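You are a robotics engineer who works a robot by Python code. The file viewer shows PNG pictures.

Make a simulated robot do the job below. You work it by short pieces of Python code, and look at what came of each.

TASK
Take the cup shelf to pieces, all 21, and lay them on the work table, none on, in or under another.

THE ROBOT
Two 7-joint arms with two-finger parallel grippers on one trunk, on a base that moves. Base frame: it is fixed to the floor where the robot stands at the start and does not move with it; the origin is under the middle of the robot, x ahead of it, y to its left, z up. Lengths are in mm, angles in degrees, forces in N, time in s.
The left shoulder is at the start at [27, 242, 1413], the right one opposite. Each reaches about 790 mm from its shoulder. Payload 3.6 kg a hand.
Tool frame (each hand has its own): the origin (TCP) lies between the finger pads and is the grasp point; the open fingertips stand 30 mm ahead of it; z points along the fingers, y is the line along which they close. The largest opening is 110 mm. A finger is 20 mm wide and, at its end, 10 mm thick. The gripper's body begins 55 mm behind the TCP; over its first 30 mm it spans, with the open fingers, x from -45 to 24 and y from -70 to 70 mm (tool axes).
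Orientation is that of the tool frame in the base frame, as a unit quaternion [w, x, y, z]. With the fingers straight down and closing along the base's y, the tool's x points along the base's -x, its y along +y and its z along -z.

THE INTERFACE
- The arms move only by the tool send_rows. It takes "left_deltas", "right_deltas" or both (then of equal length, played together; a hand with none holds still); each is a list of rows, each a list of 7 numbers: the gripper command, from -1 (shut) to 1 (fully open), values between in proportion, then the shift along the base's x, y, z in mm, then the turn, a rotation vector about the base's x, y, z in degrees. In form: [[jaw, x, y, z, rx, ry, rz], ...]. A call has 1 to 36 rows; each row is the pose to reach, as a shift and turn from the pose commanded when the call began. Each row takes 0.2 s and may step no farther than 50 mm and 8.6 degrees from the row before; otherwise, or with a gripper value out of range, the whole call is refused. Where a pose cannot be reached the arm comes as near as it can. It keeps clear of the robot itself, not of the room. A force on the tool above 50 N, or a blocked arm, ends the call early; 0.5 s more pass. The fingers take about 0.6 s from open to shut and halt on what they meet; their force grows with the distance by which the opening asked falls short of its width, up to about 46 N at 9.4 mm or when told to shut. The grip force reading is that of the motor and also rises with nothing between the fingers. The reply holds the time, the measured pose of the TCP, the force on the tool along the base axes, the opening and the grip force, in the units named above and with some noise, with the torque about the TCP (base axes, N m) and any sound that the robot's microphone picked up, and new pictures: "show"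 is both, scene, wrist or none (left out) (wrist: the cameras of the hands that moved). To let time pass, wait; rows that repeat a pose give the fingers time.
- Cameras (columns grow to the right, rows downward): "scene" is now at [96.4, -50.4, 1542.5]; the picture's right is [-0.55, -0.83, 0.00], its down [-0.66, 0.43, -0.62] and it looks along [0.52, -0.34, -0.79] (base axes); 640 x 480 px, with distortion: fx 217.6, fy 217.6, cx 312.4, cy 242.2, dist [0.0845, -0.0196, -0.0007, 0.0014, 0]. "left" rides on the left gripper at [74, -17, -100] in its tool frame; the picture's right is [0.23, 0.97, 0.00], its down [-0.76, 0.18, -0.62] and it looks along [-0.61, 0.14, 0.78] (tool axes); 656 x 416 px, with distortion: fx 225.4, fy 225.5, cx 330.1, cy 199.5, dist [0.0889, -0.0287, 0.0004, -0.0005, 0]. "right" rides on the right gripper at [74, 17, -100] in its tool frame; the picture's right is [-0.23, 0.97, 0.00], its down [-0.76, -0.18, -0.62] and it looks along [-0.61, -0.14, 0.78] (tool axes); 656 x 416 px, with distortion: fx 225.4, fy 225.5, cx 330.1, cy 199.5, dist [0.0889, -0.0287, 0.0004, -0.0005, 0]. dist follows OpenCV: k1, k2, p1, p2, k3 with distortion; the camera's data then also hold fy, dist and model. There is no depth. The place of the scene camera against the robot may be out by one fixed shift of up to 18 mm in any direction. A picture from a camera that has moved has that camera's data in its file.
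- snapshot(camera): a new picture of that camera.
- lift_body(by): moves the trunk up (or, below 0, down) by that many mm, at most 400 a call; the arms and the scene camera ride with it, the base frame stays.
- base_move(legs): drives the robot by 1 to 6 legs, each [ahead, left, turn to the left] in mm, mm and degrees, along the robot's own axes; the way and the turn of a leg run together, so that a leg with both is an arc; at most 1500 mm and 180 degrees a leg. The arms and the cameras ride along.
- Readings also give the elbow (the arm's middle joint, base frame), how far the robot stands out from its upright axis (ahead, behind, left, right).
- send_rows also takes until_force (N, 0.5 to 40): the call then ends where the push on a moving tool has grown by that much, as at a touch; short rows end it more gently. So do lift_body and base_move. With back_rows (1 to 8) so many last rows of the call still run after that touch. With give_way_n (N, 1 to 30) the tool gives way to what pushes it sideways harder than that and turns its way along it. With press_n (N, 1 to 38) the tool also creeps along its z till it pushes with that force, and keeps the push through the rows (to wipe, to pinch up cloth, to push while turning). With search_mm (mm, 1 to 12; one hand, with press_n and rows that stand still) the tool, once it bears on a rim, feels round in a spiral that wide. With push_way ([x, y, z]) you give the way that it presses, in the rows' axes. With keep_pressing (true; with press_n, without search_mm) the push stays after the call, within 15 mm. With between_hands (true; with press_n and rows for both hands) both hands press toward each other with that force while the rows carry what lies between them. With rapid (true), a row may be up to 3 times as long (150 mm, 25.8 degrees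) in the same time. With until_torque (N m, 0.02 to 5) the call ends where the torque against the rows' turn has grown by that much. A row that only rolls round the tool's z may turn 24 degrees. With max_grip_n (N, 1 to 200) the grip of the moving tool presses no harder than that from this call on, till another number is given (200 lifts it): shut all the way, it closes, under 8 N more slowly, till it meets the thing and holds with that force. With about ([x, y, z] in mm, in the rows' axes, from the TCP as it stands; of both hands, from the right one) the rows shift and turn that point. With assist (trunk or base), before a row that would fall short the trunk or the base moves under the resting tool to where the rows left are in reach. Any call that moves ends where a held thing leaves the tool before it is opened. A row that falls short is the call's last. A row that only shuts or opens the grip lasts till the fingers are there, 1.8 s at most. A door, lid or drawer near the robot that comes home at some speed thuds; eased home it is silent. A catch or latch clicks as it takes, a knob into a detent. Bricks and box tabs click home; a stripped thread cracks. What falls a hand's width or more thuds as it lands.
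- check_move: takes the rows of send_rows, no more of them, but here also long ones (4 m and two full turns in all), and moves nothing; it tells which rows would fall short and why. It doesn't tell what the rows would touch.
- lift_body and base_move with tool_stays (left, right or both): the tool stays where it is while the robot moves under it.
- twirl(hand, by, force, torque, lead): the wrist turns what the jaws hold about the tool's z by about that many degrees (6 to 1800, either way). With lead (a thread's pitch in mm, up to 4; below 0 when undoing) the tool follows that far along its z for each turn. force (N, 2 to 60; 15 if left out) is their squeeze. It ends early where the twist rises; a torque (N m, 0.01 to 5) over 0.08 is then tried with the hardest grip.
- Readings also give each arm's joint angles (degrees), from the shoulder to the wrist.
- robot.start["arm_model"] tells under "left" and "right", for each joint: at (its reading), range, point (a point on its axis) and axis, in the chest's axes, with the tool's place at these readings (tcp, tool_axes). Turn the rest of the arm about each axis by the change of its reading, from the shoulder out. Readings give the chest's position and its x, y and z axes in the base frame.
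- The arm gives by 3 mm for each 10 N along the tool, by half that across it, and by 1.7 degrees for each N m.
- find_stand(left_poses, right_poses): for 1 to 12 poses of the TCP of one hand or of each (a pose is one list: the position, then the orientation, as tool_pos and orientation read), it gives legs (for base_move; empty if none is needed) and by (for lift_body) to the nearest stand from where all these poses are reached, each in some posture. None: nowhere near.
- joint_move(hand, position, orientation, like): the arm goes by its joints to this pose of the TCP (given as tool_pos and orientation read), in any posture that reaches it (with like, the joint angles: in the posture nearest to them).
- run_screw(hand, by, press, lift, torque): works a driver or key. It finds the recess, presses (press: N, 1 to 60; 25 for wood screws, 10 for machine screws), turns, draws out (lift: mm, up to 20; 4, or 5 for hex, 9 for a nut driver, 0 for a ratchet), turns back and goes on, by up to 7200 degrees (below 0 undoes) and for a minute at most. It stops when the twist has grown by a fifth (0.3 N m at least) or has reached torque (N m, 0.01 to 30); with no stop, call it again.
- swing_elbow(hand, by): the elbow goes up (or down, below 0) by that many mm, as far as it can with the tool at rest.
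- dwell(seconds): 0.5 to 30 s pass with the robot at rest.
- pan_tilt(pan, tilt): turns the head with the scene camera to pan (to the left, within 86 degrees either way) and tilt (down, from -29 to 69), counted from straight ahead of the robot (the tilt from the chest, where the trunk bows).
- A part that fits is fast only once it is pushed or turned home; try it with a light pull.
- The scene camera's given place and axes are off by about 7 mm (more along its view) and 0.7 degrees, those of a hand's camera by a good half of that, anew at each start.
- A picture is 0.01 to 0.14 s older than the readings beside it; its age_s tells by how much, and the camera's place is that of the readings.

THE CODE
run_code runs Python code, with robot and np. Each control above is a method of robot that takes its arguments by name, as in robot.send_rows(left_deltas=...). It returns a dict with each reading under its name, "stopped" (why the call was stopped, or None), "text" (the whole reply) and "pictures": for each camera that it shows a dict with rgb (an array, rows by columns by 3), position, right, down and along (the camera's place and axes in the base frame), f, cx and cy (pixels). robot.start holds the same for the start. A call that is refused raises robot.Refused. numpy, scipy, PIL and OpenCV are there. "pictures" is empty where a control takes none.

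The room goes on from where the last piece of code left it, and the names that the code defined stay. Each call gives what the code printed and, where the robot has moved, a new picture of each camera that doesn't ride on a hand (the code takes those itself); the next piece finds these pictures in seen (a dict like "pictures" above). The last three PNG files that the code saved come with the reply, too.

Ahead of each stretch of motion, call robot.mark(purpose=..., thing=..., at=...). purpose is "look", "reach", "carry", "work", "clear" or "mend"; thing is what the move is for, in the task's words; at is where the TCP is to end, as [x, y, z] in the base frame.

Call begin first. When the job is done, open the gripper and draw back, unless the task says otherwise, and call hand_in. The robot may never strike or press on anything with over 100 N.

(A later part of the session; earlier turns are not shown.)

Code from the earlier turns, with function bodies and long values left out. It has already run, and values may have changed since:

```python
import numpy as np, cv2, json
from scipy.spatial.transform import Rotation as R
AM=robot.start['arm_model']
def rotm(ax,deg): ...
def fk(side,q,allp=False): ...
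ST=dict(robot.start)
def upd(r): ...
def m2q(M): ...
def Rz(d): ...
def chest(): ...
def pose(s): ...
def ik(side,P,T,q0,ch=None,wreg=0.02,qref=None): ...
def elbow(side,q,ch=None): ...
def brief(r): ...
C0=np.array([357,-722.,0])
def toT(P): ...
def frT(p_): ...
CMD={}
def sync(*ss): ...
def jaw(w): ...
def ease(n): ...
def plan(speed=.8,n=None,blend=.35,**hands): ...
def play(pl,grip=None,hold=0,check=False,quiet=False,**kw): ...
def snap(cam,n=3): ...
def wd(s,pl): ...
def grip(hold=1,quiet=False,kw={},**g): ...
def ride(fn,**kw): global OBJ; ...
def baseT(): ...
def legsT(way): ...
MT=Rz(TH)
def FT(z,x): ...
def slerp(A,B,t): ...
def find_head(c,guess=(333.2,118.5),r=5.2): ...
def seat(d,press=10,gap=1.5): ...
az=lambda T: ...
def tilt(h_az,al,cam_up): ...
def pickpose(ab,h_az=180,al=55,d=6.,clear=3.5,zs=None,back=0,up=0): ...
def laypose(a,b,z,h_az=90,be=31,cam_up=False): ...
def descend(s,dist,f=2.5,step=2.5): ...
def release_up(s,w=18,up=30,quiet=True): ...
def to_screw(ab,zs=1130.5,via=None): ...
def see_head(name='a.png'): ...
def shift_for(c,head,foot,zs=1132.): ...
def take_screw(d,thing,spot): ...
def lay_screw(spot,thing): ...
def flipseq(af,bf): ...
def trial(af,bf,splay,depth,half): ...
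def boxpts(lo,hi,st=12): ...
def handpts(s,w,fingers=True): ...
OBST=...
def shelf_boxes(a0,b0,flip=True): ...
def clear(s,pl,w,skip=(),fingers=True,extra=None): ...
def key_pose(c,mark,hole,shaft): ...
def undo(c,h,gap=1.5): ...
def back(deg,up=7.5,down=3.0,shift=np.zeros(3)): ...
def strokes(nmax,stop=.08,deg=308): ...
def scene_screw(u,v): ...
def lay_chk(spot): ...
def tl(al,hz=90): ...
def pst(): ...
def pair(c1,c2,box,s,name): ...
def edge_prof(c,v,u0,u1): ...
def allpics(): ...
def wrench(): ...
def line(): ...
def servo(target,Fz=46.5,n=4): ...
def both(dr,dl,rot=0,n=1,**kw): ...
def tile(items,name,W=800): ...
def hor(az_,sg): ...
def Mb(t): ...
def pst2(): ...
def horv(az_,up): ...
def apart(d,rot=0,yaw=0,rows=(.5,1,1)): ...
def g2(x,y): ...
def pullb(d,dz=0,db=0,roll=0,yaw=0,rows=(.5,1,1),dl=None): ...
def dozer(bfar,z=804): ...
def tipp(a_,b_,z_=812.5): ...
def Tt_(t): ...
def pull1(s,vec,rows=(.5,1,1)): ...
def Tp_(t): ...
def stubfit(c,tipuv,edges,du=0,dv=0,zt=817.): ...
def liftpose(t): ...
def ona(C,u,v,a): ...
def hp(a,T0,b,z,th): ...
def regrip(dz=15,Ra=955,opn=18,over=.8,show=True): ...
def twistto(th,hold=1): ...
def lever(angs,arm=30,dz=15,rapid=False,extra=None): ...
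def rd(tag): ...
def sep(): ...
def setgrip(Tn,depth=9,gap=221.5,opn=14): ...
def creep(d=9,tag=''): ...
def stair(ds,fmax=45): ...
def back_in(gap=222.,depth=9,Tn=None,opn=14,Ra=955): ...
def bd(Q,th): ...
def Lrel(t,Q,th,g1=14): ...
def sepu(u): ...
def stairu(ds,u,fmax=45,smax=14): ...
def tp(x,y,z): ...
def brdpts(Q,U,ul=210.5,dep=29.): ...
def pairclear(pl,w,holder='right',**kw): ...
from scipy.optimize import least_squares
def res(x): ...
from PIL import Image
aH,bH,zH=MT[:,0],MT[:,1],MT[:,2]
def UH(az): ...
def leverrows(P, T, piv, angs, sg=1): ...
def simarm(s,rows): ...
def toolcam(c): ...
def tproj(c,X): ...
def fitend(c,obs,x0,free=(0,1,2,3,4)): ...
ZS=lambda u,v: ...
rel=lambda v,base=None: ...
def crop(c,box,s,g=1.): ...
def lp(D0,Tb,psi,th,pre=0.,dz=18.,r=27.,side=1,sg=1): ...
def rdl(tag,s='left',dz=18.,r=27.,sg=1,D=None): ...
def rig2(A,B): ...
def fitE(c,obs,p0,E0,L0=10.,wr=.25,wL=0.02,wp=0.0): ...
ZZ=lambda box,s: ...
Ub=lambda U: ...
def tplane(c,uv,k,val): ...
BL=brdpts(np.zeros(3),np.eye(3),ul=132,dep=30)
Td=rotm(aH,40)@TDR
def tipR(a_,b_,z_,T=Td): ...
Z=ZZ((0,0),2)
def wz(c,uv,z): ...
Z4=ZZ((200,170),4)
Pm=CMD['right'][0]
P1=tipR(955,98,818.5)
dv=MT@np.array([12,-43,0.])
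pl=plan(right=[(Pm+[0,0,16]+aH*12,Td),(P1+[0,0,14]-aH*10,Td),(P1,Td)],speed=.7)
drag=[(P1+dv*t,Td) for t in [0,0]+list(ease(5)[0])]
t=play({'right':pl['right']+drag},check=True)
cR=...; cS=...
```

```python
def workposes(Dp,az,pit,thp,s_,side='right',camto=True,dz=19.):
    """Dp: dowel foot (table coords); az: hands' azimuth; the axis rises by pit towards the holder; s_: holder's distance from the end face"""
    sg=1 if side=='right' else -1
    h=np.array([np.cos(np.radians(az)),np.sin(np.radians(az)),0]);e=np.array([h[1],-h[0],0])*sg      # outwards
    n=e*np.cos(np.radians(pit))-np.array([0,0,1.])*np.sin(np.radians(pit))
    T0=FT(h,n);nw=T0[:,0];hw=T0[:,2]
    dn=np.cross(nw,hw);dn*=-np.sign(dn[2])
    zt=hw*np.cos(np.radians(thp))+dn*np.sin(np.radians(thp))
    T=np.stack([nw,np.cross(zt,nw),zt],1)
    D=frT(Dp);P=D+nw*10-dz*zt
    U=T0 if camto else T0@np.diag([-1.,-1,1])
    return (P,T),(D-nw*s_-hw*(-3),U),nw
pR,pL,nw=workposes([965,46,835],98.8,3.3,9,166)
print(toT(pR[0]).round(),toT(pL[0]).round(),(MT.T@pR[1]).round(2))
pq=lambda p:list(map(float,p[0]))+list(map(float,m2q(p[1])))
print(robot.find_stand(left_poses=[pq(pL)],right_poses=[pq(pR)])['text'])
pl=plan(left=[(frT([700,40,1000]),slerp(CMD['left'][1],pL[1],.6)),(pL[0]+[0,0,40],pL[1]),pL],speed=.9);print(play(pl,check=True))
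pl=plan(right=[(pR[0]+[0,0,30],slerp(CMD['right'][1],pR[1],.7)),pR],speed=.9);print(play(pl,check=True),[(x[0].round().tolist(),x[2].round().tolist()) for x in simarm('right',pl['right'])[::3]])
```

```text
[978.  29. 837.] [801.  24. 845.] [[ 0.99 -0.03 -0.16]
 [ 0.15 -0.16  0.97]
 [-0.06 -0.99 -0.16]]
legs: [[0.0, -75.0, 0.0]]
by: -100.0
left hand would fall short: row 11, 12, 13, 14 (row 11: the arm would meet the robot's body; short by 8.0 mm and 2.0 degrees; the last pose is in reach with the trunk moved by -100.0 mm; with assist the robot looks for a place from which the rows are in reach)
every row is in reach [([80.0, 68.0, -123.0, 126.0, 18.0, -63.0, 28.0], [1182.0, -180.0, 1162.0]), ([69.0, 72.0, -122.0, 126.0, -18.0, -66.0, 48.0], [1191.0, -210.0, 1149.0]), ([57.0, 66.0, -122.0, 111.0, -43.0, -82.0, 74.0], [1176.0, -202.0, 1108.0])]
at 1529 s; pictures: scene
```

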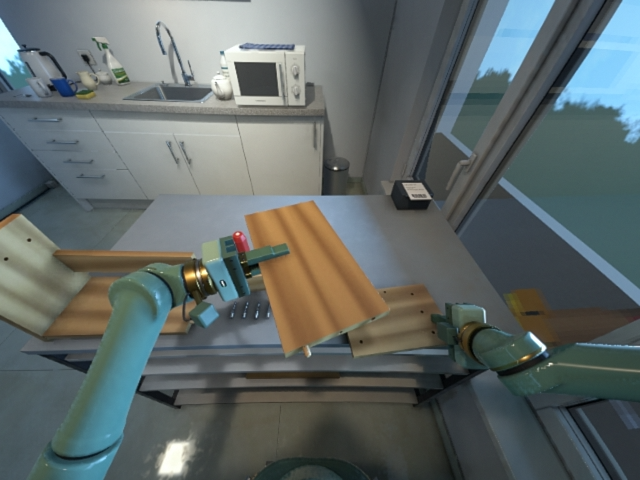

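```python
def swingsim(s,P,T,q0,dz=-10,n=30,ch=None):
    c,A=ch or chest();Pc=A.T@(P-c);Tc=A.T@T;rg=np.array(AM[s]['range']);q=np.array(q0,float);out=[]
    q,_=ik(s,P,T,q,ch)
    for i in range(n):
        zt=elbow(s,q,ch)[2]+dz;q1=q.copy()
        def f(q):
            p_,t_=fk(s,q);return np.r_[p_-Pc,np.degrees(R.from_matrix(t_@Tc.T).as_rotvec())*3,.3*(elbow(s,q,ch)[2]-zt),.01*(q-q1)]
        r=least_squares(f,np.clip(q,rg[:,0]+1,rg[:,1]-1),bounds=(rg[:,0]+.5,rg[:,1]-.5),max_nfev=40);q=r.x
        out.append((q.round(),toT(elbow(s,q,ch)).round(),round(np.linalg.norm(r.fun[:6]),1)))
    return out
for tgt,Tt2 in[((960,120,880),slerp(Td,pR[1],.3)),((930,150,880),slerp(Td,pR[1],.3)),((940,200,900),slerp(Td,pR[1],.6))]:
    pl=plan(right=[(frT(tgt),Tt2)]);o=simarm('right',pl['right']);sw=swingsim('right',frT(tgt),Tt2,o[-1][0],-15,20)
    print(tgt,wd('right',pl['right'][-1:]),'max a',max(x[1][0] for x in sw),max(x[2][0] for x in o).round())
    for x in sw[::4]+sw[-1:]: print('   ',x)
c_,A_=chest();print(toT(c_),(MT.T@A_).round(2),ST['trunk travel'] if 'trunk travel' in ST else [k for k in ST if 'trunk' in k])
```

```text
(960, 120, 880) [360.] max a 1176.0 1180.0
    (array([  73.,   66., -108.,  118.,   12.,  -57.,   24.]), array([1174., -169., 1147.]), np.float64(0.0))
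    (array([ 37.,  65., -65., 118.,  18., -57.,   3.]), array([1172., -216., 1087.]), np.float64(0.0))
    (array([ 14.,  54., -34., 118.,  24., -58., -18.]), array([1146., -258., 1027.]), np.float64(0.0))
    (array([  4.,  39., -15., 118.,  30., -62., -40.]), array([1090., -292.,  967.]), np.float64(0.0))
    (array([  2.,   8.,   8., 118.,  36., -73., -75.]), array([ 949., -305.,  907.]), np.float64(0.0))
    (array([  4.,  -1.,  14., 118.,  37., -76., -84.]), array([ 904., -296.,  904.]), np.float64(0.1))
(930, 150, 880) [380.] max a 1155.0 1178.0
    (array([  76.,   58., -108.,  113.,   17.,  -59.,   25.]), array([1151., -134., 1141.]), np.float64(0.0))
    (array([ 48.,  58., -74., 113.,  20., -60.,   5.]), array([1152., -177., 1081.]), np.float64(0.0))
    (array([ 26.,  50., -44., 113.,  24., -62., -15.]), array([1129., -218., 1021.]), np.float64(0.0))
    (array([ 13.,  36., -22., 113.,  27., -65., -37.]), array([1074., -254.,  961.]), np.float64(0.0))
    (array([  8.,   0.,   7., 113.,  30., -74., -78.]), array([ 906., -273.,  905.]), np.float64(0.1))
    (array([  8.,   0.,   7., 113.,  30., -74., -78.]), array([ 905., -273.,  905.]), np.float64(0.2))
(940, 200, 900) [414.] max a 1149.0 1179.0
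    (array([  73.,   57., -104.,  104.,   -3.,  -51.,   32.]), array([1147., -132., 1131.]), np.float64(0.0))
    (array([ 46.,  56., -69., 104.,   2., -46.,   8.]), array([1145., -174., 1071.]), np.float64(0.0))
    (array([ 26.,  47., -41., 104.,  10., -44., -18.]), array([1117., -211., 1011.]), np.float64(0.0))
    (array([ 15.,  31., -17., 104.,  21., -46., -50.]), array([1054., -242.,  951.]), np.float64(0.0))
    (array([ 13.,   1.,  10., 104.,  35., -56., -92.]), array([ 911., -247.,  909.]), np.float64(0.3))
    (array([ 13.,   1.,  10., 104.,  35., -56., -92.]), array([ 911., -247.,  909.]), np.float64(0.3))
[ 659.31 -325.5  1218.8 ] [[ 0.   -1.   -0.  ]
 [ 0.99  0.    0.12]
 [-0.12 -0.    0.99]] ['trunk travel left (down, up)']
at 1529 s; pictures: none, as the robot has not moved
```

```python
sync('right');Pm=CMD['right'][0]
Tq=slerp(Td,pR[1],.3)
robot.mark(purpose='clear',thing='right side',at=frT([945,130,895]).round().tolist())
pl=plan(right=[(Pm+[0,0,22]+bH*6,Td),(frT([945,130,895]),Tq)],speed=.8)
r=play(pl,grip={'right':jaw(20)},quiet=True);print(r['stopped'],ST['stands out'])
robot.mark(purpose='reach',thing='dowel',at=pR[0].round().tolist())
r=upd(robot.swing_elbow(hand='right',by=-225));brief(r);print(ST['stands out'],toT(ST['right_elbow']).round())
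if ST['stands out'][3]<480:
    L=legsT([(745,-440,90)]);print(L)
    r=ride(robot.base_move,legs=L);print(baseT());pst2()
    pl=plan(left=[(frT([740,20,980]),slerp(CMD['left'][1],pL[1],.6)),(pL[0]+[0,0,40],pL[1]),pL],speed=.9);print(play(pl,check=True))
    pl=plan(right=[(pR[0]+[0,0,30],slerp(CMD['right'][1],pR[1],.7)),pR],speed=.9);print(play(pl,check=True),[(x[0].round().tolist(),x[2].round().tolist()) for x in simarm('right',pl['right'])[::2]])
```

```text
None [534.0, 319.0, 379.0, 578.0]
t=1532.7 stopped=None
L p=[943.6, -819.7, 1049.9] F=[0.3, -0.4, -5.7] M=[0.04, 0.27, -0.01] w=15.9 g=46.1 q=[11, 15, -9, 123, 101, -67, 60]
R p=[1304.0, -850.4, 888.6] F=[-0.2, -0.2, 0.1] M=[0.05, 0.0, -0.02] w=20.4 g=0.0 q=[6, 29, -10, 119, 32, -71, -46]
stops so far: 4, the hardest at 78 N
[534.0, 319.0, 378.0, 462.0] [1053. -286.  944.]
[[-69.82444875077732, -86.0427367181064, 0.1330049994977145]]
t=1534.6 stopped=None
L p=[1008.3, -909.4, 1049.1] F=[-0.8, 0.1, -5.7] M=[0.05, 0.27, 0.02] w=15.9 g=45.9 q=[11, 15, -9, 123, 101, -67, 60]
R p=[1367.9, -941.1, 889.1] F=[-0.2, 0.4, 0.5] M=[0.06, 0.0, 0.01] w=20.4 g=0.2 q=[6, 29, -10, 119, 32, -71, -46]
stops so far: 4, the hardest at 78 N
[957.8, -1345.4, 74.6] [971.5, -1301.0, 1218.1] [534.0, 310.0, 377.0, 462.0]
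[np.float64(744.77620250513), np.float64(-441.47095961346963), np.float64(89.86147497096792)]
L [ 677.7   -7.7 1049.1] cmd [ 676.2   -7.3 1049.2] dR [0.1 0.  0. ] F [-0.8 -0.1 -5.7] M [-0.02  0.27  0.02] w 15.9
R [1032.8   57.2  889.1] cmd [1030.7   59.5  895.5] dR [-1.2 -0.1 -0.6] F [-0.3  0.3  0.5] M [0.06 0.02 0.01] w 20.4
every row is in reach
every row is in reach [([4.0, 29.0, -11.0, 119.0, 29.0, -67.0, -47.0], [1136.0, -361.0, 940.0]), ([-5.0, 23.0, -12.0, 118.0, 9.0, -42.0, -52.0], [1106.0, -409.0, 928.0]), ([-10.0, 15.0, -9.0, 107.0, -9.0, -11.0, -61.0], [1065.0, -436.0, 918.0])]
at 1535 s; pictures: scene
```

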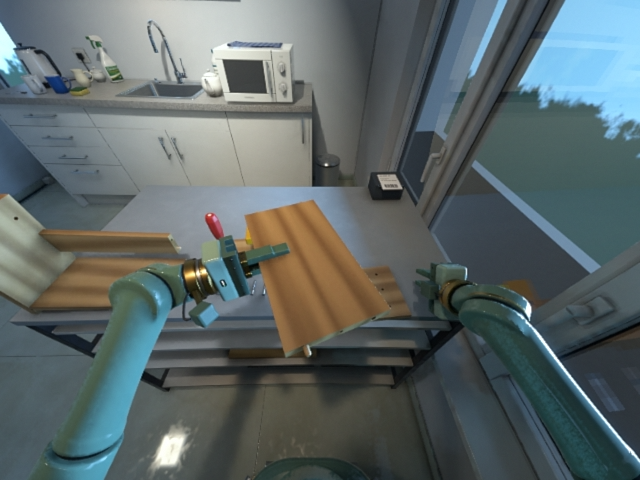

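```python
sync('right')
up=np.array([0,0,10.])
P,T=CMD['left'];Q,U=CMD['right']
pl=plan(left=[(frT([750,5,980]),slerp(T,pL[1],.6)),(pL[0]+[0,0,45],pL[1]),(pL[0]+up,pL[1])],right=[(frT([1045,50,890]),slerp(U,pR[1],.3)),(pR[0]+up+nw*45+[0,0,15],slerp(U,pR[1],.9)),(pR[0]+up+nw*15,pR[1])],speed=.9)
OBST['SR']=([735,-30,801],[1004,160,817])
t=play(pl,check=True);cl=clear('left',pl['left'],16,extra=BL,skip=('SR',));pc=pairclear(pl,20,holder='left',ul=132,dep=30)
print(len(pl['left']),t,cl,clear('right',pl['right'],20,skip=('SR',)),pc)
for s in('left','right'):
    H=handpts(s,16);o=[]
    for P_,T_ in pl[s]:
        X=((H@T_.T+P_)-C0)@MT;Y=(X[:,:2]-[756,-31])@Rz(8.8)[:2,:2];q=np.maximum(np.array([0,0,801])-np.c_[Y,X[:,2]],np.c_[Y,X[:,2]]-[251,157,817]);o.append(round(float((np.linalg.norm(np.maximum(q,0),axis=1)+np.minimum(q.max(1),0)).min())))
    print(s,o)
```

```text
14 every row is in reach {'table': (28, 13), 'block': (30, 13)} {'table': (18, 13)} [(131, 237), (121, 231), (110, 221), (106, 208), (88, 196), (81, 184), (76, 170), (73, 153), (61, 133), (42, 111), (30, 88), (19, 66), (9, 44), (11, 36)]
left [209, 199, 182, 164, 146, 130, 113, 95, 75, 53, 31, 10, 8, 8]
right [48, 50, 52, 55, 53, 48, 43, 37, 31, 25, 17, 9, 5, 4]
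at 1535 s; pictures: scene
```

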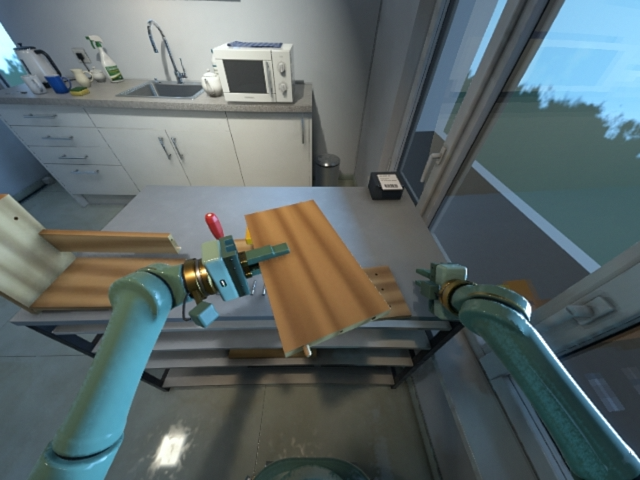

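```python
pR,pL,nw=workposes([966,42,835],98.8,3.3,9,166);up=np.array([0,0,16.])
pl=plan(left=[(frT([750,0,980]),slerp(T,pL[1],.6)),(pL[0]+[0,0,50]-bH*4,pL[1]),(pL[0]+up,pL[1])],right=[(frT([1045,50,892]),slerp(U,pR[1],.3)),(pR[0]+up+nw*48+[0,0,15],slerp(U,pR[1],.9)),(pR[0]+up+nw*17,pR[1])],speed=.85)
t=play(pl,check=True);print(t)
if 'short' not in t:
    robot.mark(purpose='reach',thing='dowel',at=pR[0].round().tolist())
    r=play(pl,grip={'right':jaw(18)},hold=1);pst2();print(ST['stands out'])
    cS=snap('scene',4);Image.fromarray(crop(cS,(240,220,480,380),5,.9)).save('b.png')
    cR=snap('right',4);Image.fromarray(crop(cR,(230,110,430,260),6,.7)).save('a.png')
```

```text
every row is in reach
t=1539.3 stopped=None
L p=[1109.7, -922.0, 936.7] F=[0.1, 0.0, -6.2] M=[-0.23, 0.17, 0.0] w=15.9 g=45.9 q=[4, -3, -49, 102, -66, -51, 172]
R p=[1355.0, -961.7, 867.5] F=[-0.2, -0.4, 0.4] M=[0.02, 0.0, -0.02] w=18.2 g=0.0 q=[-10, 24, -6, 112, 4, -18, -60]
left hand out of reach, approached as far as the arm can: row 11 (row 11: the arm would meet the robot's body; short by 11.0 mm and 3.0 degrees)
left joints allow a turn about the tool's z of: [360.0, 0.0]
right joints allow a turn about the tool's z of: [140.0, -220.0]
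stops so far: 4, the hardest at 78 N
L [778.8   7.1 936.7] cmd [801.8  19.6 860.6] dR [ -0.6  -0.5 -14.8] F [ 0.1  0.  -6.2] M [-0.27  0.1   0.  ] w 15.9
R [1025.8   33.9  867.5] cmd [995.7  27.6 852.4] dR [-4.4 -0.9 -0.9] F [-0.1 -0.4  0.4] M [ 0.02  0.01 -0.02] w 18.2
[508.0, 310.0, 305.0, 434.0]
at 1539 s; pictures: scene, b.png, a.png
```

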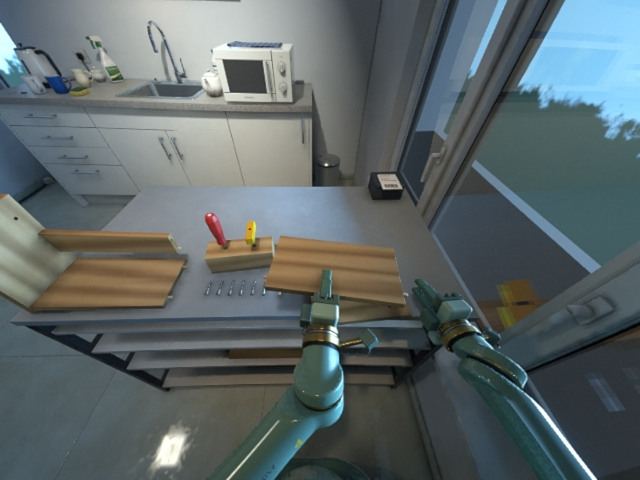

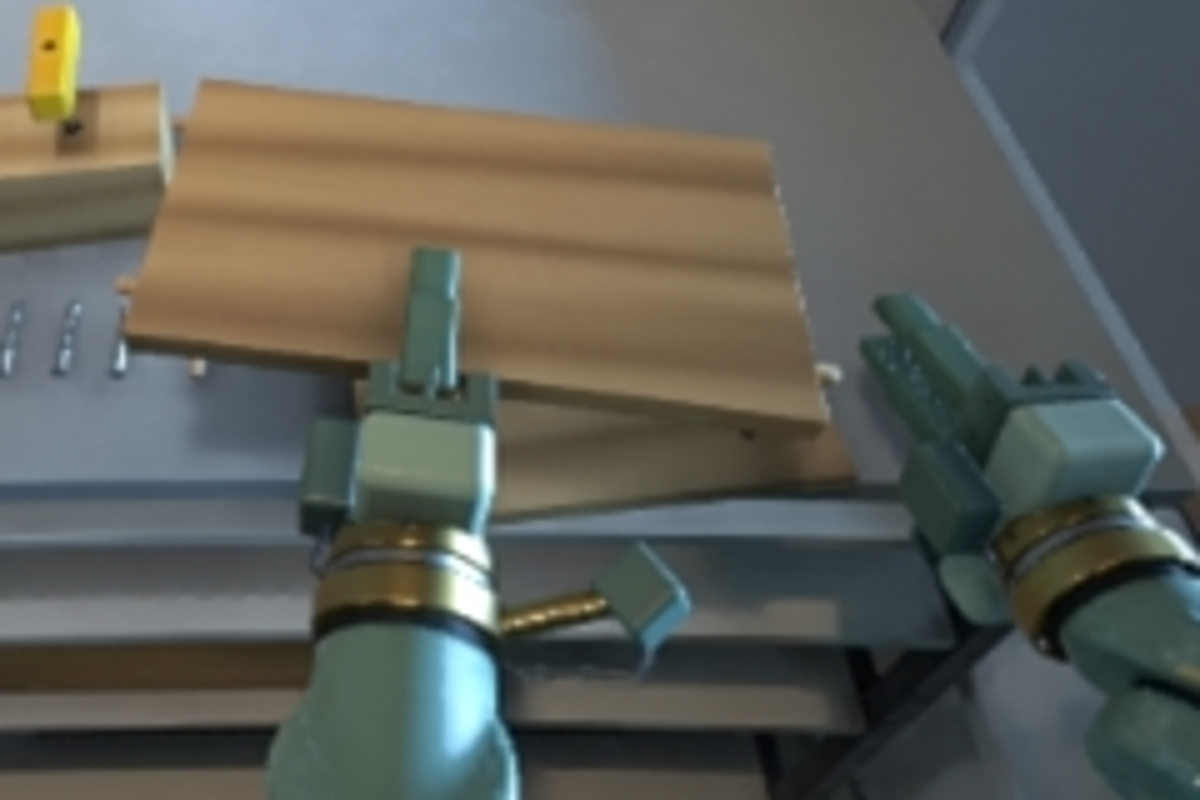

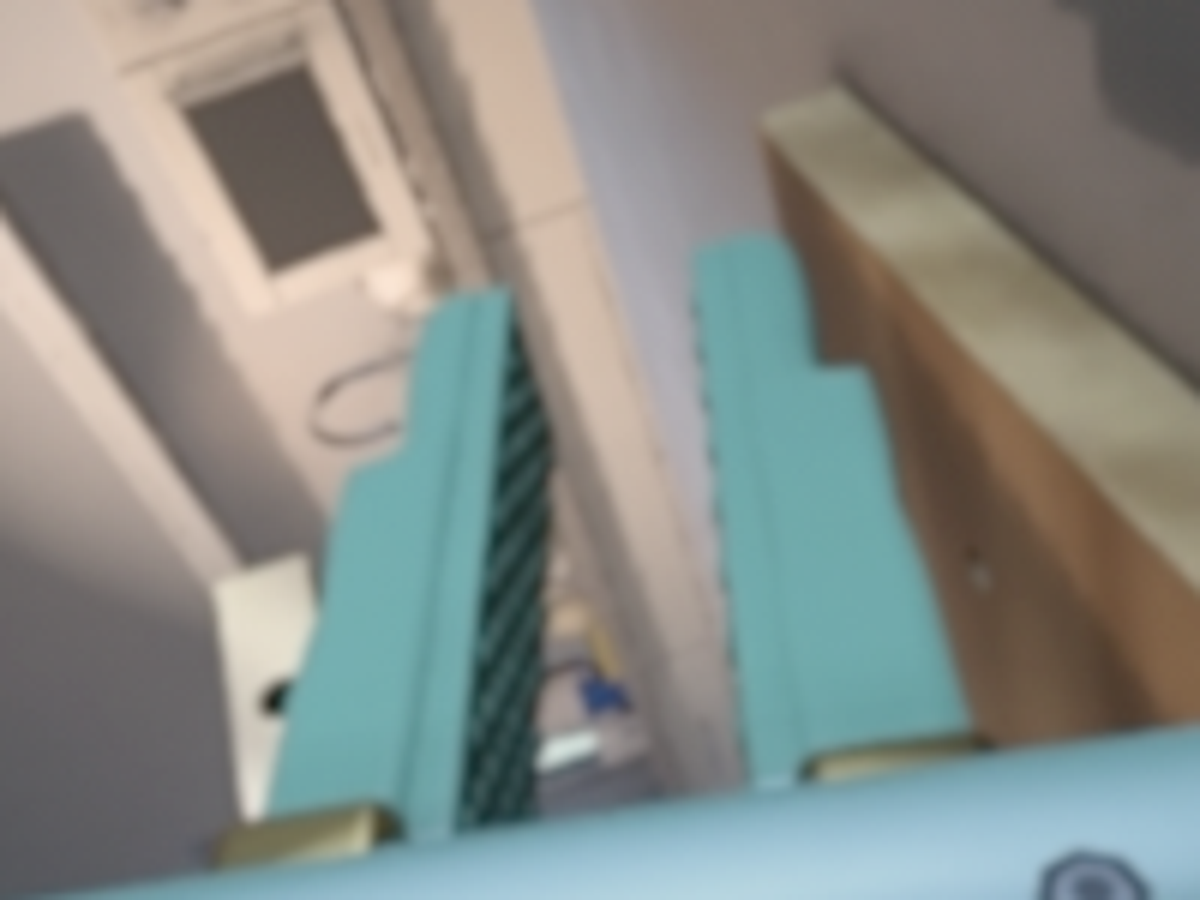

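```python
sync()
pR,pL2,nw=workposes([966,42,835],98.8,3.3,9,132,camto=False)
pR,pL1,nw=workposes([966,42,835],98.8,3.3,9,166,camto=True)
P,T=CMD['left']
def rollpath(P0,T0,P1,T1,sgn,zmid,n=14,lat=None):
    """half a turn about the tool's z on the way from one pose to the other, rising to zmid"""
    Tf=T1@np.diag([-1.,-1,1]);rows=[]
    f=ease(n)[0]
    for i,t in enumerate(f):
        u=np.clip((t-.06)/.82,0,1);u=u*u*(3-2*u)*.5+u*.5
        Tn=slerp(T0,Tf,min(1,t*1.1))@rotm([0,0,1],sgn*180*u)
        Pn=P0+(P1-P0)*t;s=np.sin(np.pi*t)**.75 if t<1 else 0
        Pn=Pn+np.array([0,0,(zmid-(P0[2]+P1[2])/2)*s])+(0 if lat is None else lat*s)
        rows.append((Pn,Tn))
    return rows
rows=rollpath(P,T,pL2[0]+up,pL2[1],+1,1040,n=26,lat=bH*25)
def steps(rows,base):
    o=[];p0,t0=base
    for p,t in rows: o.append((round(np.linalg.norm(p-p0)),round(np.degrees(R.from_matrix(t@t0.T).magnitude()),1)));p0,t0=p,t
    return max(x[0] for x in o),max(x[1] for x in o)
print(steps(rows,(P,T)),play({'left':rows},check=True),clear('left',rows,16,extra=BL));o=simarm('left',rows);print(o[-1],wd('left',rows).min())
rows2=rollpath(*rows[-1],pL1[0]+up,pL1[1],+1,1040,n=26,lat=bH*25)
print(play({'left':rows+rows2},check=True));o=simarm('left',rows+rows2);print(o[-1])
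```

```text
(22, np.float64(13.2)) every row is in reach {'SR': (-4, 25), 'table': (25, 24), 'block': (33, 24)}
(array([ 30.28, -13.  , -78.06,  59.78, -40.72, -98.9 ,  38.95]), np.float64(0.0007850152376519232), array([ 602.63, -251.98,  944.48])) 401.0
every row is in reach
(array([  53.62,   -8.25, -113.41,   70.15,   15.19, -130.93, -110.21]), np.float64(0.0005571164178755131), array([ 576.05, -161.46,  997.59]))
at 1539 s; pictures: scene
```

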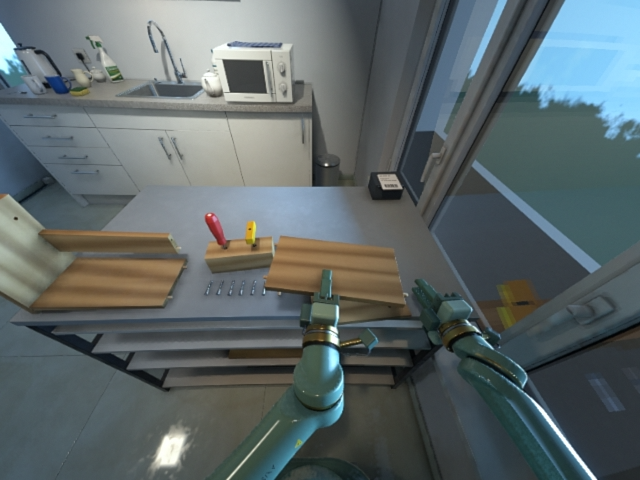

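```python
ANV=dict(o=np.array([756,-31.]),ang=8.8,size=[251,157])
def anvclear(s,rows,w,extra=None,fingers=True):
    H=handpts(s,w,fingers) if w is not None else np.zeros((0,3))
    if extra is not None: H=np.concatenate([H,extra])
    o=[]
    for P_,T_ in rows:
        X=((H@T_.T+P_)-C0)@MT;Y=np.c_[(X[:,:2]-ANV['o'])@Rz(ANV['ang'])[:2,:2],X[:,2]];q=np.maximum(np.array([0,0,801])-Y,Y-np.r_[ANV['size'],817]);o.append(round(float((np.linalg.norm(np.maximum(q,0),axis=1)+np.minimum(q.max(1),0)).min())))
    return o
rows=rollpath(P,T,pL2[0]+up,pL2[1],+1,1040,n=20,lat=bH*20)
Q,U=CMD['right'];Qp=pR[0]+up+nw*17
fr=[0]*14+list(ease(6)[0]);rr=[(Q+(Qp-Q)*t,slerp(U,pR[1],t)) for t in fr]
pl={'left':rows,'right':rr}
t=play(pl,check=True);pc=pairclear(pl,18,holder='left',ul=132,dep=30);ac=anvclear('left',rows,16,BL)
print(steps(rows,(P,T)),t,pc,ac,clear('left',rows,16,extra=BL,skip=('SR',)))
if 'short' not in t and min(ac)>5 and min(x[0] for x in pc)>6:
    robot.mark(purpose='carry',thing='upper board',at=(pL2[0]+up).round().tolist())
    r=play(pl,hold=1,rapid=True);pst2();print(ST['stands out'])
    cS=snap('scene',4);Image.fromarray(crop(cS,(240,220,480,380),5,.9)).save('b.png')
    cR=snap('right',4);Image.fromarray(crop(cR,(230,110,430,260),6,.7)).save('a.png')
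```

```text
(28, np.float64(17.2)) every row is in reach [(47, 127), (56, 141), (58, 155), (58, 153), (63, 140), (66, 121), (85, 98), (120, 78), (163, 66), (197, 66), (210, 77), (189, 95), (149, 114), (102, 130), (65, 139), (51, 122), (35, 93), (18, 69), (10, 51), (11, 42)] [71, 84, 100, 117, 124, 105, 82, 62, 50, 50, 62, 88, 116, 107, 86, 60, 32, 12, 11, 12] {'table': (26, 18), 'block': (33, 18)}
t=1544.2 stopped=None
L p=[1166.6, -917.7, 857.3] F=[-0.2, 0.2, -5.8] M=[-0.26, -0.06, 0.01] w=15.9 g=45.9 q=[35, -12, -86, 61, -29, -105, 44]
R p=[1324.7, -959.9, 853.6] F=[-1.0, 0.2, 0.0] M=[0.01, 0.05, 0.0] w=18.2 g=0.0 q=[-11, 17, -7, 108, -4, -8, -65]
left joints allow a turn about the tool's z of: [260.0, 0.0]
right joints allow a turn about the tool's z of: [170.0, -220.0]
stops so far: 4, the hardest at 78 N
L [832.5  26.3 857.3] cmd [835.3  24.8 858.6] dR [-0.1 -0.4 -0. ] F [-0.2  0.1 -5.8] M [-0.23 -0.13  0.01] w 15.9
R [996.1  27.6 853.6] cmd [995.7  27.6 852.4] dR [0.2 0.2 0.1] F [-1.  -0.1  0. ] M [-0.    0.05  0.  ] w 18.2
[501.0, 310.0, 305.0, 394.0]
at 1544 s; pictures: scene, b.png, a.png
```

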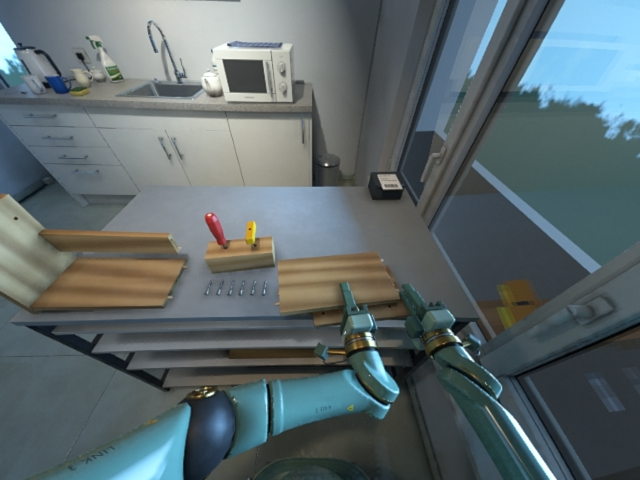

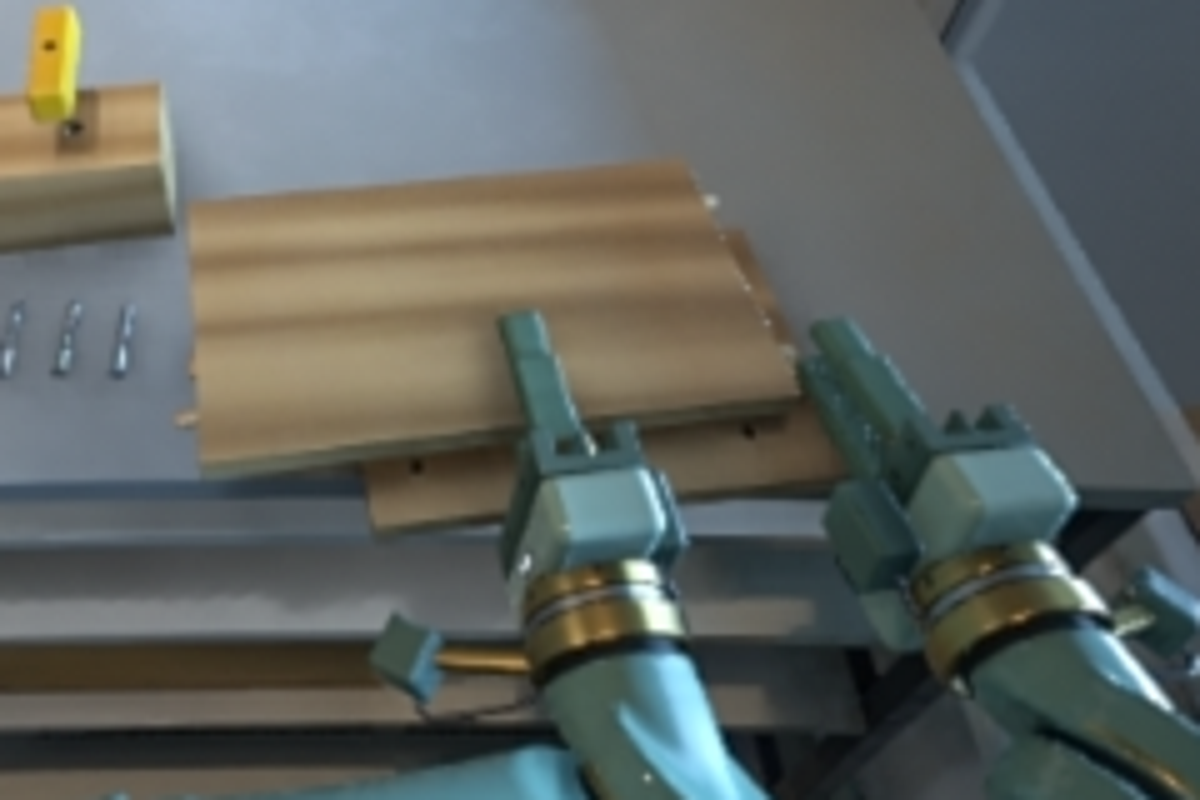

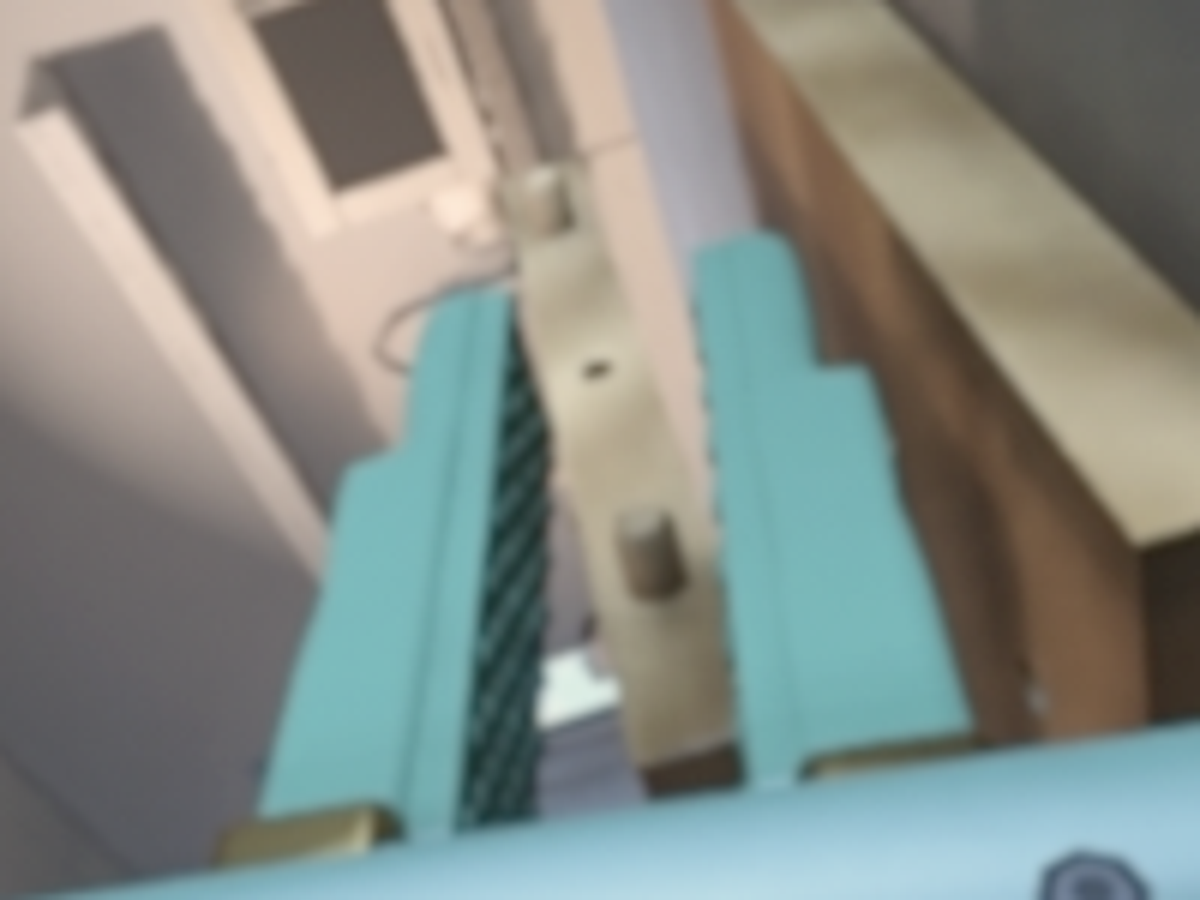

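```python
Z6=ZZ((230,110),6)
obs=[([0,0,0],Z6(658,580)),(('tip',0,0,0),Z6(645,522)),([0,0,51],Z6(596,370)),([0,0,102],Z6(549,222)),(('tip',0,0,102),Z6(540,180)),([0,-8,-27.5],Z6(643,767)),([0,8,-27.5],Z6(738,742))]
E0=cR['tool'][1].T@pL1[1]
Pm,Tm=pose('right');Qm,Um=pose('left');pk=Tm.T@(Qm+Um@np.array([-132,0,-3.])-Pm);print('kinematic',pk.round(1))
p,E,L=fitE(cR,obs,pk,E0,wp=0.0)
p,E,L=fitE(cR,obs,pk,E0,wp=0.3)
```

```text
kinematic [-29.8   1.6  21.2]
p [-46.9  -4.7  38.1] rot [-0.7  4.1  3.4] L 11.4 res [-1.   1.7 -0.8  1.5 -0.3  1.2  0.6  0.3  0.2 -1.6 -2.  -1.1  3.3 -1.9]
p [-34.4  -2.8  24.9] rot [-0.8  0.6  2.8] L 9.7 res [-1.1  1.  -1.   0.9 -0.5  0.2  0.7  0.3  0.4 -0.9 -3.1 -0.1  4.9 -1.4]
at 1544 s; pictures: none, as the robot has not moved
```

```python
obs=obs[:6]
p,E,L=fitE(cR,obs,pk,E0,wp=0.0)
p,E,L=fitE(cR,obs,pk,E0,wp=0.3)
```

```text
p [-31.   -1.   21.7] rot [ 0.2  0.  -0.3] L 9.1 res [ 0.6  0.1  0.2  0.3 -0.1 -0.3  0.3  0.5 -0.4 -0.3 -0.5 -0.2]
p [-30.2  -0.8  20.8] rot [ 0.2 -0.2 -0.4] L 9.0 res [ 0.7  0.   0.2  0.2 -0.1 -0.4  0.3  0.5 -0.4 -0.3 -0.5 -0.1]
at 1544 s; pictures: none, as the robot has not moved
```

```python
P,T=CMD['right'];Q,U=CMD['left']
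dR=T@np.array([-17,-.8,2.]);dL=nw*4.6;dn=np.array([0,0,-7.])
f=[.2,.55,.85,1,1]
r=play({'right':[(P+dR*t+dn*t,T) for t in f],'left':[(Q+dL*t+dn*t,U) for t in f]},grip={'right':[jaw(17),jaw(14),jaw(11.5),jaw(10.5)]},quiet=True);print(r['stopped']);pst2()
cA=snap('right',4)
robot.mark(purpose='work',thing='dowel',at=(CMD['right'][0]+[0,0,-9]).round().tolist())
r=grip(right=-1,quiet=True);pst2()
cB=snap('right',4)
Image.fromarray(np.concatenate([crop(c,(300,140,370,230),9,.8) for c in(cA,cB)],1)).save('a.png')
if 5.3<ST['right_gripper_width']<6.7:
    P,T=CMD['right'];Q,U=CMD['left'];ds=[3,6,8.5,11,13.5,16]
    r=play({'right':[(P-zH*d,T) for d in ds],'left':[(Q-zH*d,U) for d in ds]},quiet=True,until_force=4);print(r['stopped']);pst2()
```

```text
None
L [837.2  26.5 849. ] cmd [839.8  25.5 851.3] dR [-0.1 -0.2 -0.4] F [-6.  -0.6 -3.9] M [-0.29 -0.24 -0.11] w 15.9
R [980.3  26.9 847.5] cmd [978.6  27.1 846.9] dR [ 0.1 -0.1  0. ] F [ 5.2  1.2 -1.5] M [-0.02 -0.08  0.03] w 11.1
L [836.9  26.2 849.1] cmd [839.8  25.5 851.3] dR [ 0.  -0.2 -0.2] F [-6.6 -0.1 -4.8] M [-0.24 -0.32  0.09] w 15.9
R [980.3  26.9 847.3] cmd [978.6  27.1 846.9] dR [ 0.2 -0.2  0. ] F [6.4 0.9 0.1] M [-0.06  0.03 -0.12] w 6.1
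stopped in row 1 (right hand): the force on the tool changed by as much as was asked; the commanded pose now lies on the row's line, as far along as the tool got
L [837.7  26.4 849.1] cmd [837.7  26.4 849.1] dR [0. 0. 0.] F [-0.9  0.4 -4.8] M [-0.24 -0.15 -0.22] w 15.9
R [980.8  26.5 847.5] cmd [980.8  26.5 847.5] dR [0. 0. 0.] F [ 0.9 -0.5  0.4] M [0.   0.   0.18] w 6.1
at 1547 s; pictures: scene, a.png
```

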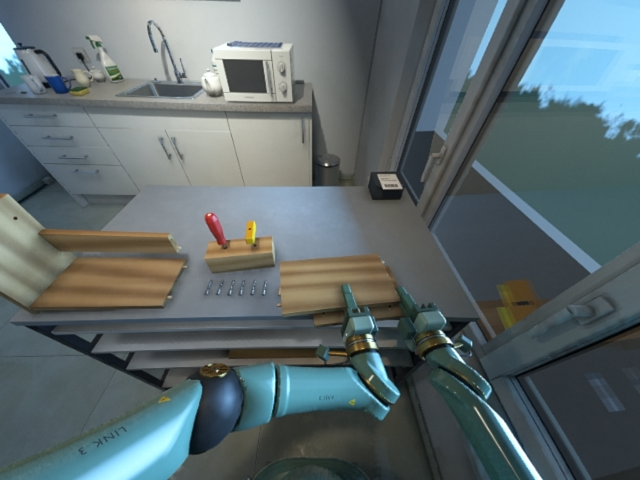

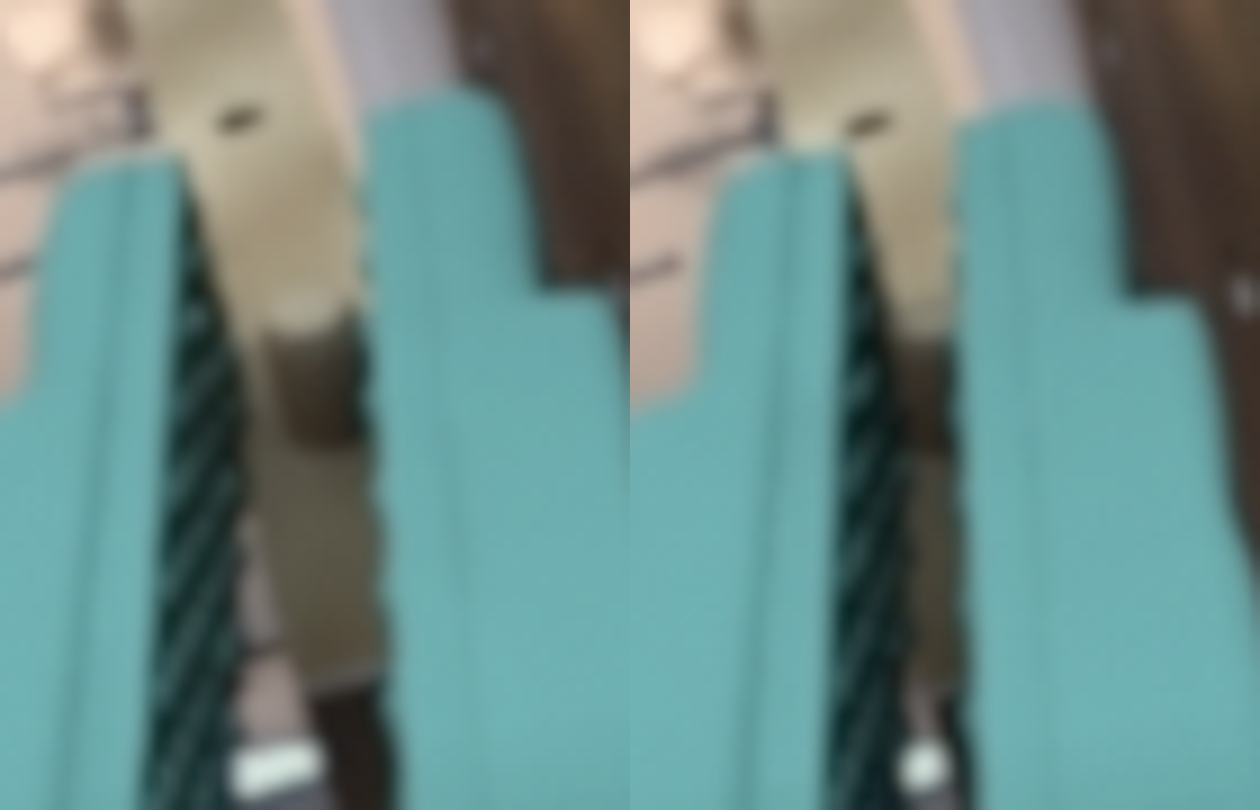

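```python
def rd2(tag=''):
    FL=np.array(ST['left_force']);FR=np.array(ST['right_force'])
    print(tag,'t',ST['clock'],'L',toT(pose('left')[0]).round(1),(FL@MT).round(1),'R',toT(pose('right')[0]).round(1),(FR@MT).round(1),'|F| %.0f %.0f'%(np.linalg.norm(FL),np.linalg.norm(FR)),'sep %.1f'%sepu(nw),'w',ST['left_gripper_width'],ST['right_gripper_width'])
P,T=CMD['right'];Q,U=CMD['left']
r=play({'right':[(P-zH*d,T) for d in(3,7,9)],'left':[(Q-zH*d,U) for d in(3,7,9)]},quiet=True);rd2(9)
d=9
while ST['right_force'][2]<5 and d<17 and not r['stopped']:
    d+=2.5;r=play({'right':[(P-zH*d,T)],'left':[(Q-zH*d,U)]},quiet=True);rd2(d)
pst2()
```

```text
9 t 1548.6 L [836.2  26.3 841.6] [ 2.4  0.8 -5.2] R [980.3  27.2 838. ] [-0.5 -0.8 -0.5] |F| 6 1 sep 142.4 w 15.9 6.1
11.5 t 1549.3 L [836.8  25.5 839.2] [-0.1 -0.9 -1. ] R [982.8  26.8 834.7] [1.7 0.2 2. ] |F| 1 3 sep 144.5 w 15.9 6.1
14.0 t 1549.7 L [836.6  25.5 839.1] [-1.3 -0.2  5.4] R [983.3  26.9 834.2] [4.7 2.6 2.7] |F| 6 6 sep 145.2 w 15.9 6.1
16.5 t 1550.7 L [836.1  26.  839. ] [-5.7 -0.2 15. ] R [981.8  26.4 834. ] [5.4 2.3 9.2] |F| 16 11 sep 144.1 w 15.9 6.1
L [836.1  26.  839. ] cmd [837.7  26.4 832.6] dR [-0.   0.2  0. ] F [-5.7 -0.2 15. ] M [-0.58 -0.   -0.39] w 15.9
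R [981.8  26.4 834. ] cmd [980.8  26.5 831. ] dR [ 0.4 -0.  -0.6] F [5.4 2.3 9.2] M [ 0.04 -0.01 -0.13] w 6.1
at 1551 s; pictures: scene
```

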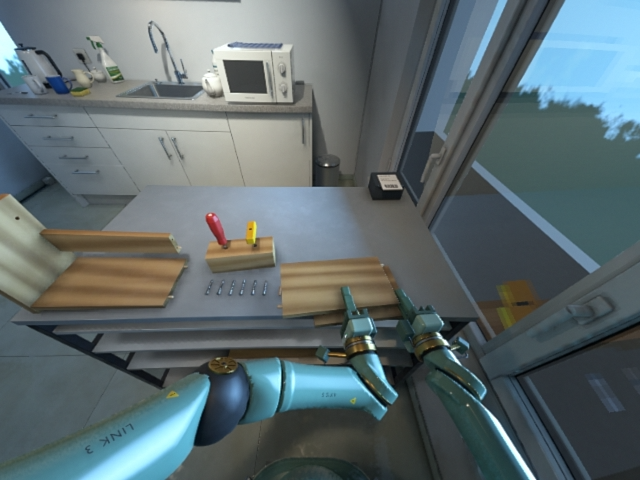

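```python
P,T=CMD['right'];Q,U=CMD['left']
Q=Q+zH*9.6
r=play({'right':[(P-zH*d,T) for d in(2.5,5.5)],'left':[(Q-zH*4,U),(Q,U)]},quiet=True);rd2('press1')
r=play({'right':[(P-zH*9+nw*1.5,T)],'left':[(Q-nw*3,U)]},quiet=True);rd2('press2');pst2()
```

```text
press1 t 1551.6 L [837.4  24.8 843.6] [  2.7   0.7 -12.2] R [981.7  26.1 833.8] [ 3.8 -1.5 22.3] |F| 13 23 sep 143.2 w 15.9 6.0
press2 t 1552.1 L [835.   24.5 842.5] [ 12.2   5.4 -15.6] R [982.4  25.9 834.4] [-4.2 -7.  32.2] |F| 21 33 sep 146.1 w 15.9 6.0
L [835.   24.5 842.5] cmd [834.7  25.9 842.4] dR [-0.2  1.5  0.6] F [ 12.2   5.4 -15.6] M [-0.32  0.83  0.7 ] w 15.9
R [982.4  25.9 834.4] cmd [982.3  26.7 821.9] dR [1.4 0.2 0.2] F [-4.2 -7.  32.2] M [ 0.17 -0.19  0.28] w 6.0
at 1552 s; pictures: scene
```

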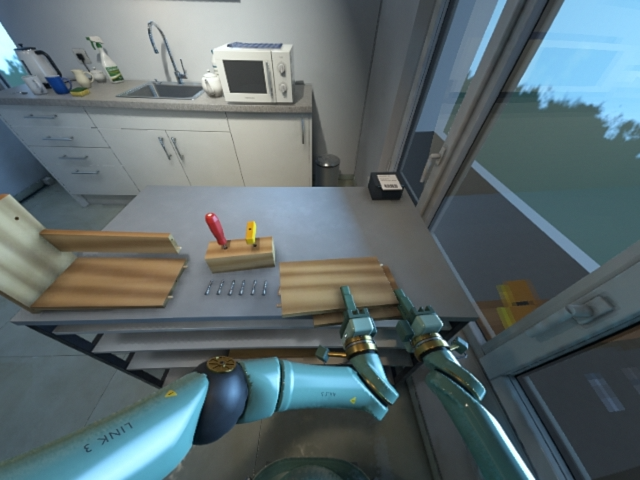

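```python
hw=np.cross(zH,nw);hw/=np.linalg.norm(hw)
P,T=CMD['right'];Q,U=CMD['left']
U=rotm(hw,2.2)@U;T=rotm(hw,1.3)@T;Q=Q+hw*1.2;P=P-zH*1.5
def rd3(tag=''):
    FL=np.array(ST['left_force']);FR=np.array(ST['right_force']);B=np.stack([nw,hw,zH],1)
    print(tag,'t',ST['clock'],'FL',(FL@B).round(1),'ML',(np.array(ST['left_torque'])@B).round(2),'FR',(FR@B).round(1),'|F| %.0f %.0f'%(np.linalg.norm(FL),np.linalg.norm(FR)),'L %.1f R %.1f'%(toT(pose('left')[0])[0],toT(pose('right')[0])[0]),'sep %.1f'%sepu(nw),'w',ST['left_gripper_width'],ST['right_gripper_width'])
s0=sepu(nw);cs_=[snap('right',3)]
for dl_,dr_ in[(3,1.5),(5.5,2.8),(7.5,3.8),(9,4.5),(10.5,4.5)]:
    r=play({'right':[(P+nw*dr_,T)],'left':[(Q-nw*dl_,U)]},quiet=True);rd3((dl_,dr_));cs_.append(snap('right',3))
    if r['stopped'] or max(np.linalg.norm(ST['left_force']),np.linalg.norm(ST['right_force']))>45.5 or sepu(nw)-s0>4.5: print(r['stopped']);break
Image.fromarray(np.concatenate([crop(c,(318,145,350,225),7,.8) for c in cs_],1)).save('a.png')
```

```text
(3, 1.5) t 1552.6 FL [ 18.2   0.1 -10.1] ML [-0.22  0.28  0.19] FR [-10.   -4.4  36.7] |F| 20 38 L 837.4 R 982.4 sep 143.9 w 15.9 5.9
(5.5, 2.8) t 1553.2 FL [21.   0.6 -9.5] ML [-0.27  0.19  0.2 ] FR [-12.8  -1.2  36.6] |F| 23 38 L 833.6 R 982.4 sep 147.8 w 15.9 5.9
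(7.5, 3.8) t 1553.6 FL [ 18.5   1.  -10. ] ML [-0.29  0.32  0.08] FR [-15.2  -2.3  36. ] |F| 21 38 L 831.6 R 982.5 sep 149.7 w 15.9 5.8
(9, 4.5) t 1554.1 FL [ 18.4   2.8 -11.2] ML [-0.21  0.43  0.18] FR [-16.9  -4.8  33.7] |F| 21 37 L 830.2 R 981.0 sep 150.0 w 15.9 3.7
(10.5, 4.5) t 1555.2 FL [ 0.9  0.1 -5.6] ML [-0.29 -0.08  0.  ] FR [0.4 1.9 3.9] |F| 6 4 L 822.5 R 987.1 sep 163.7 w 15.9 0.0
stopped in row 1 (right hand): the held thing left the tool; the commanded pose is now the measured one
at 1555 s; pictures: scene, a.png
```

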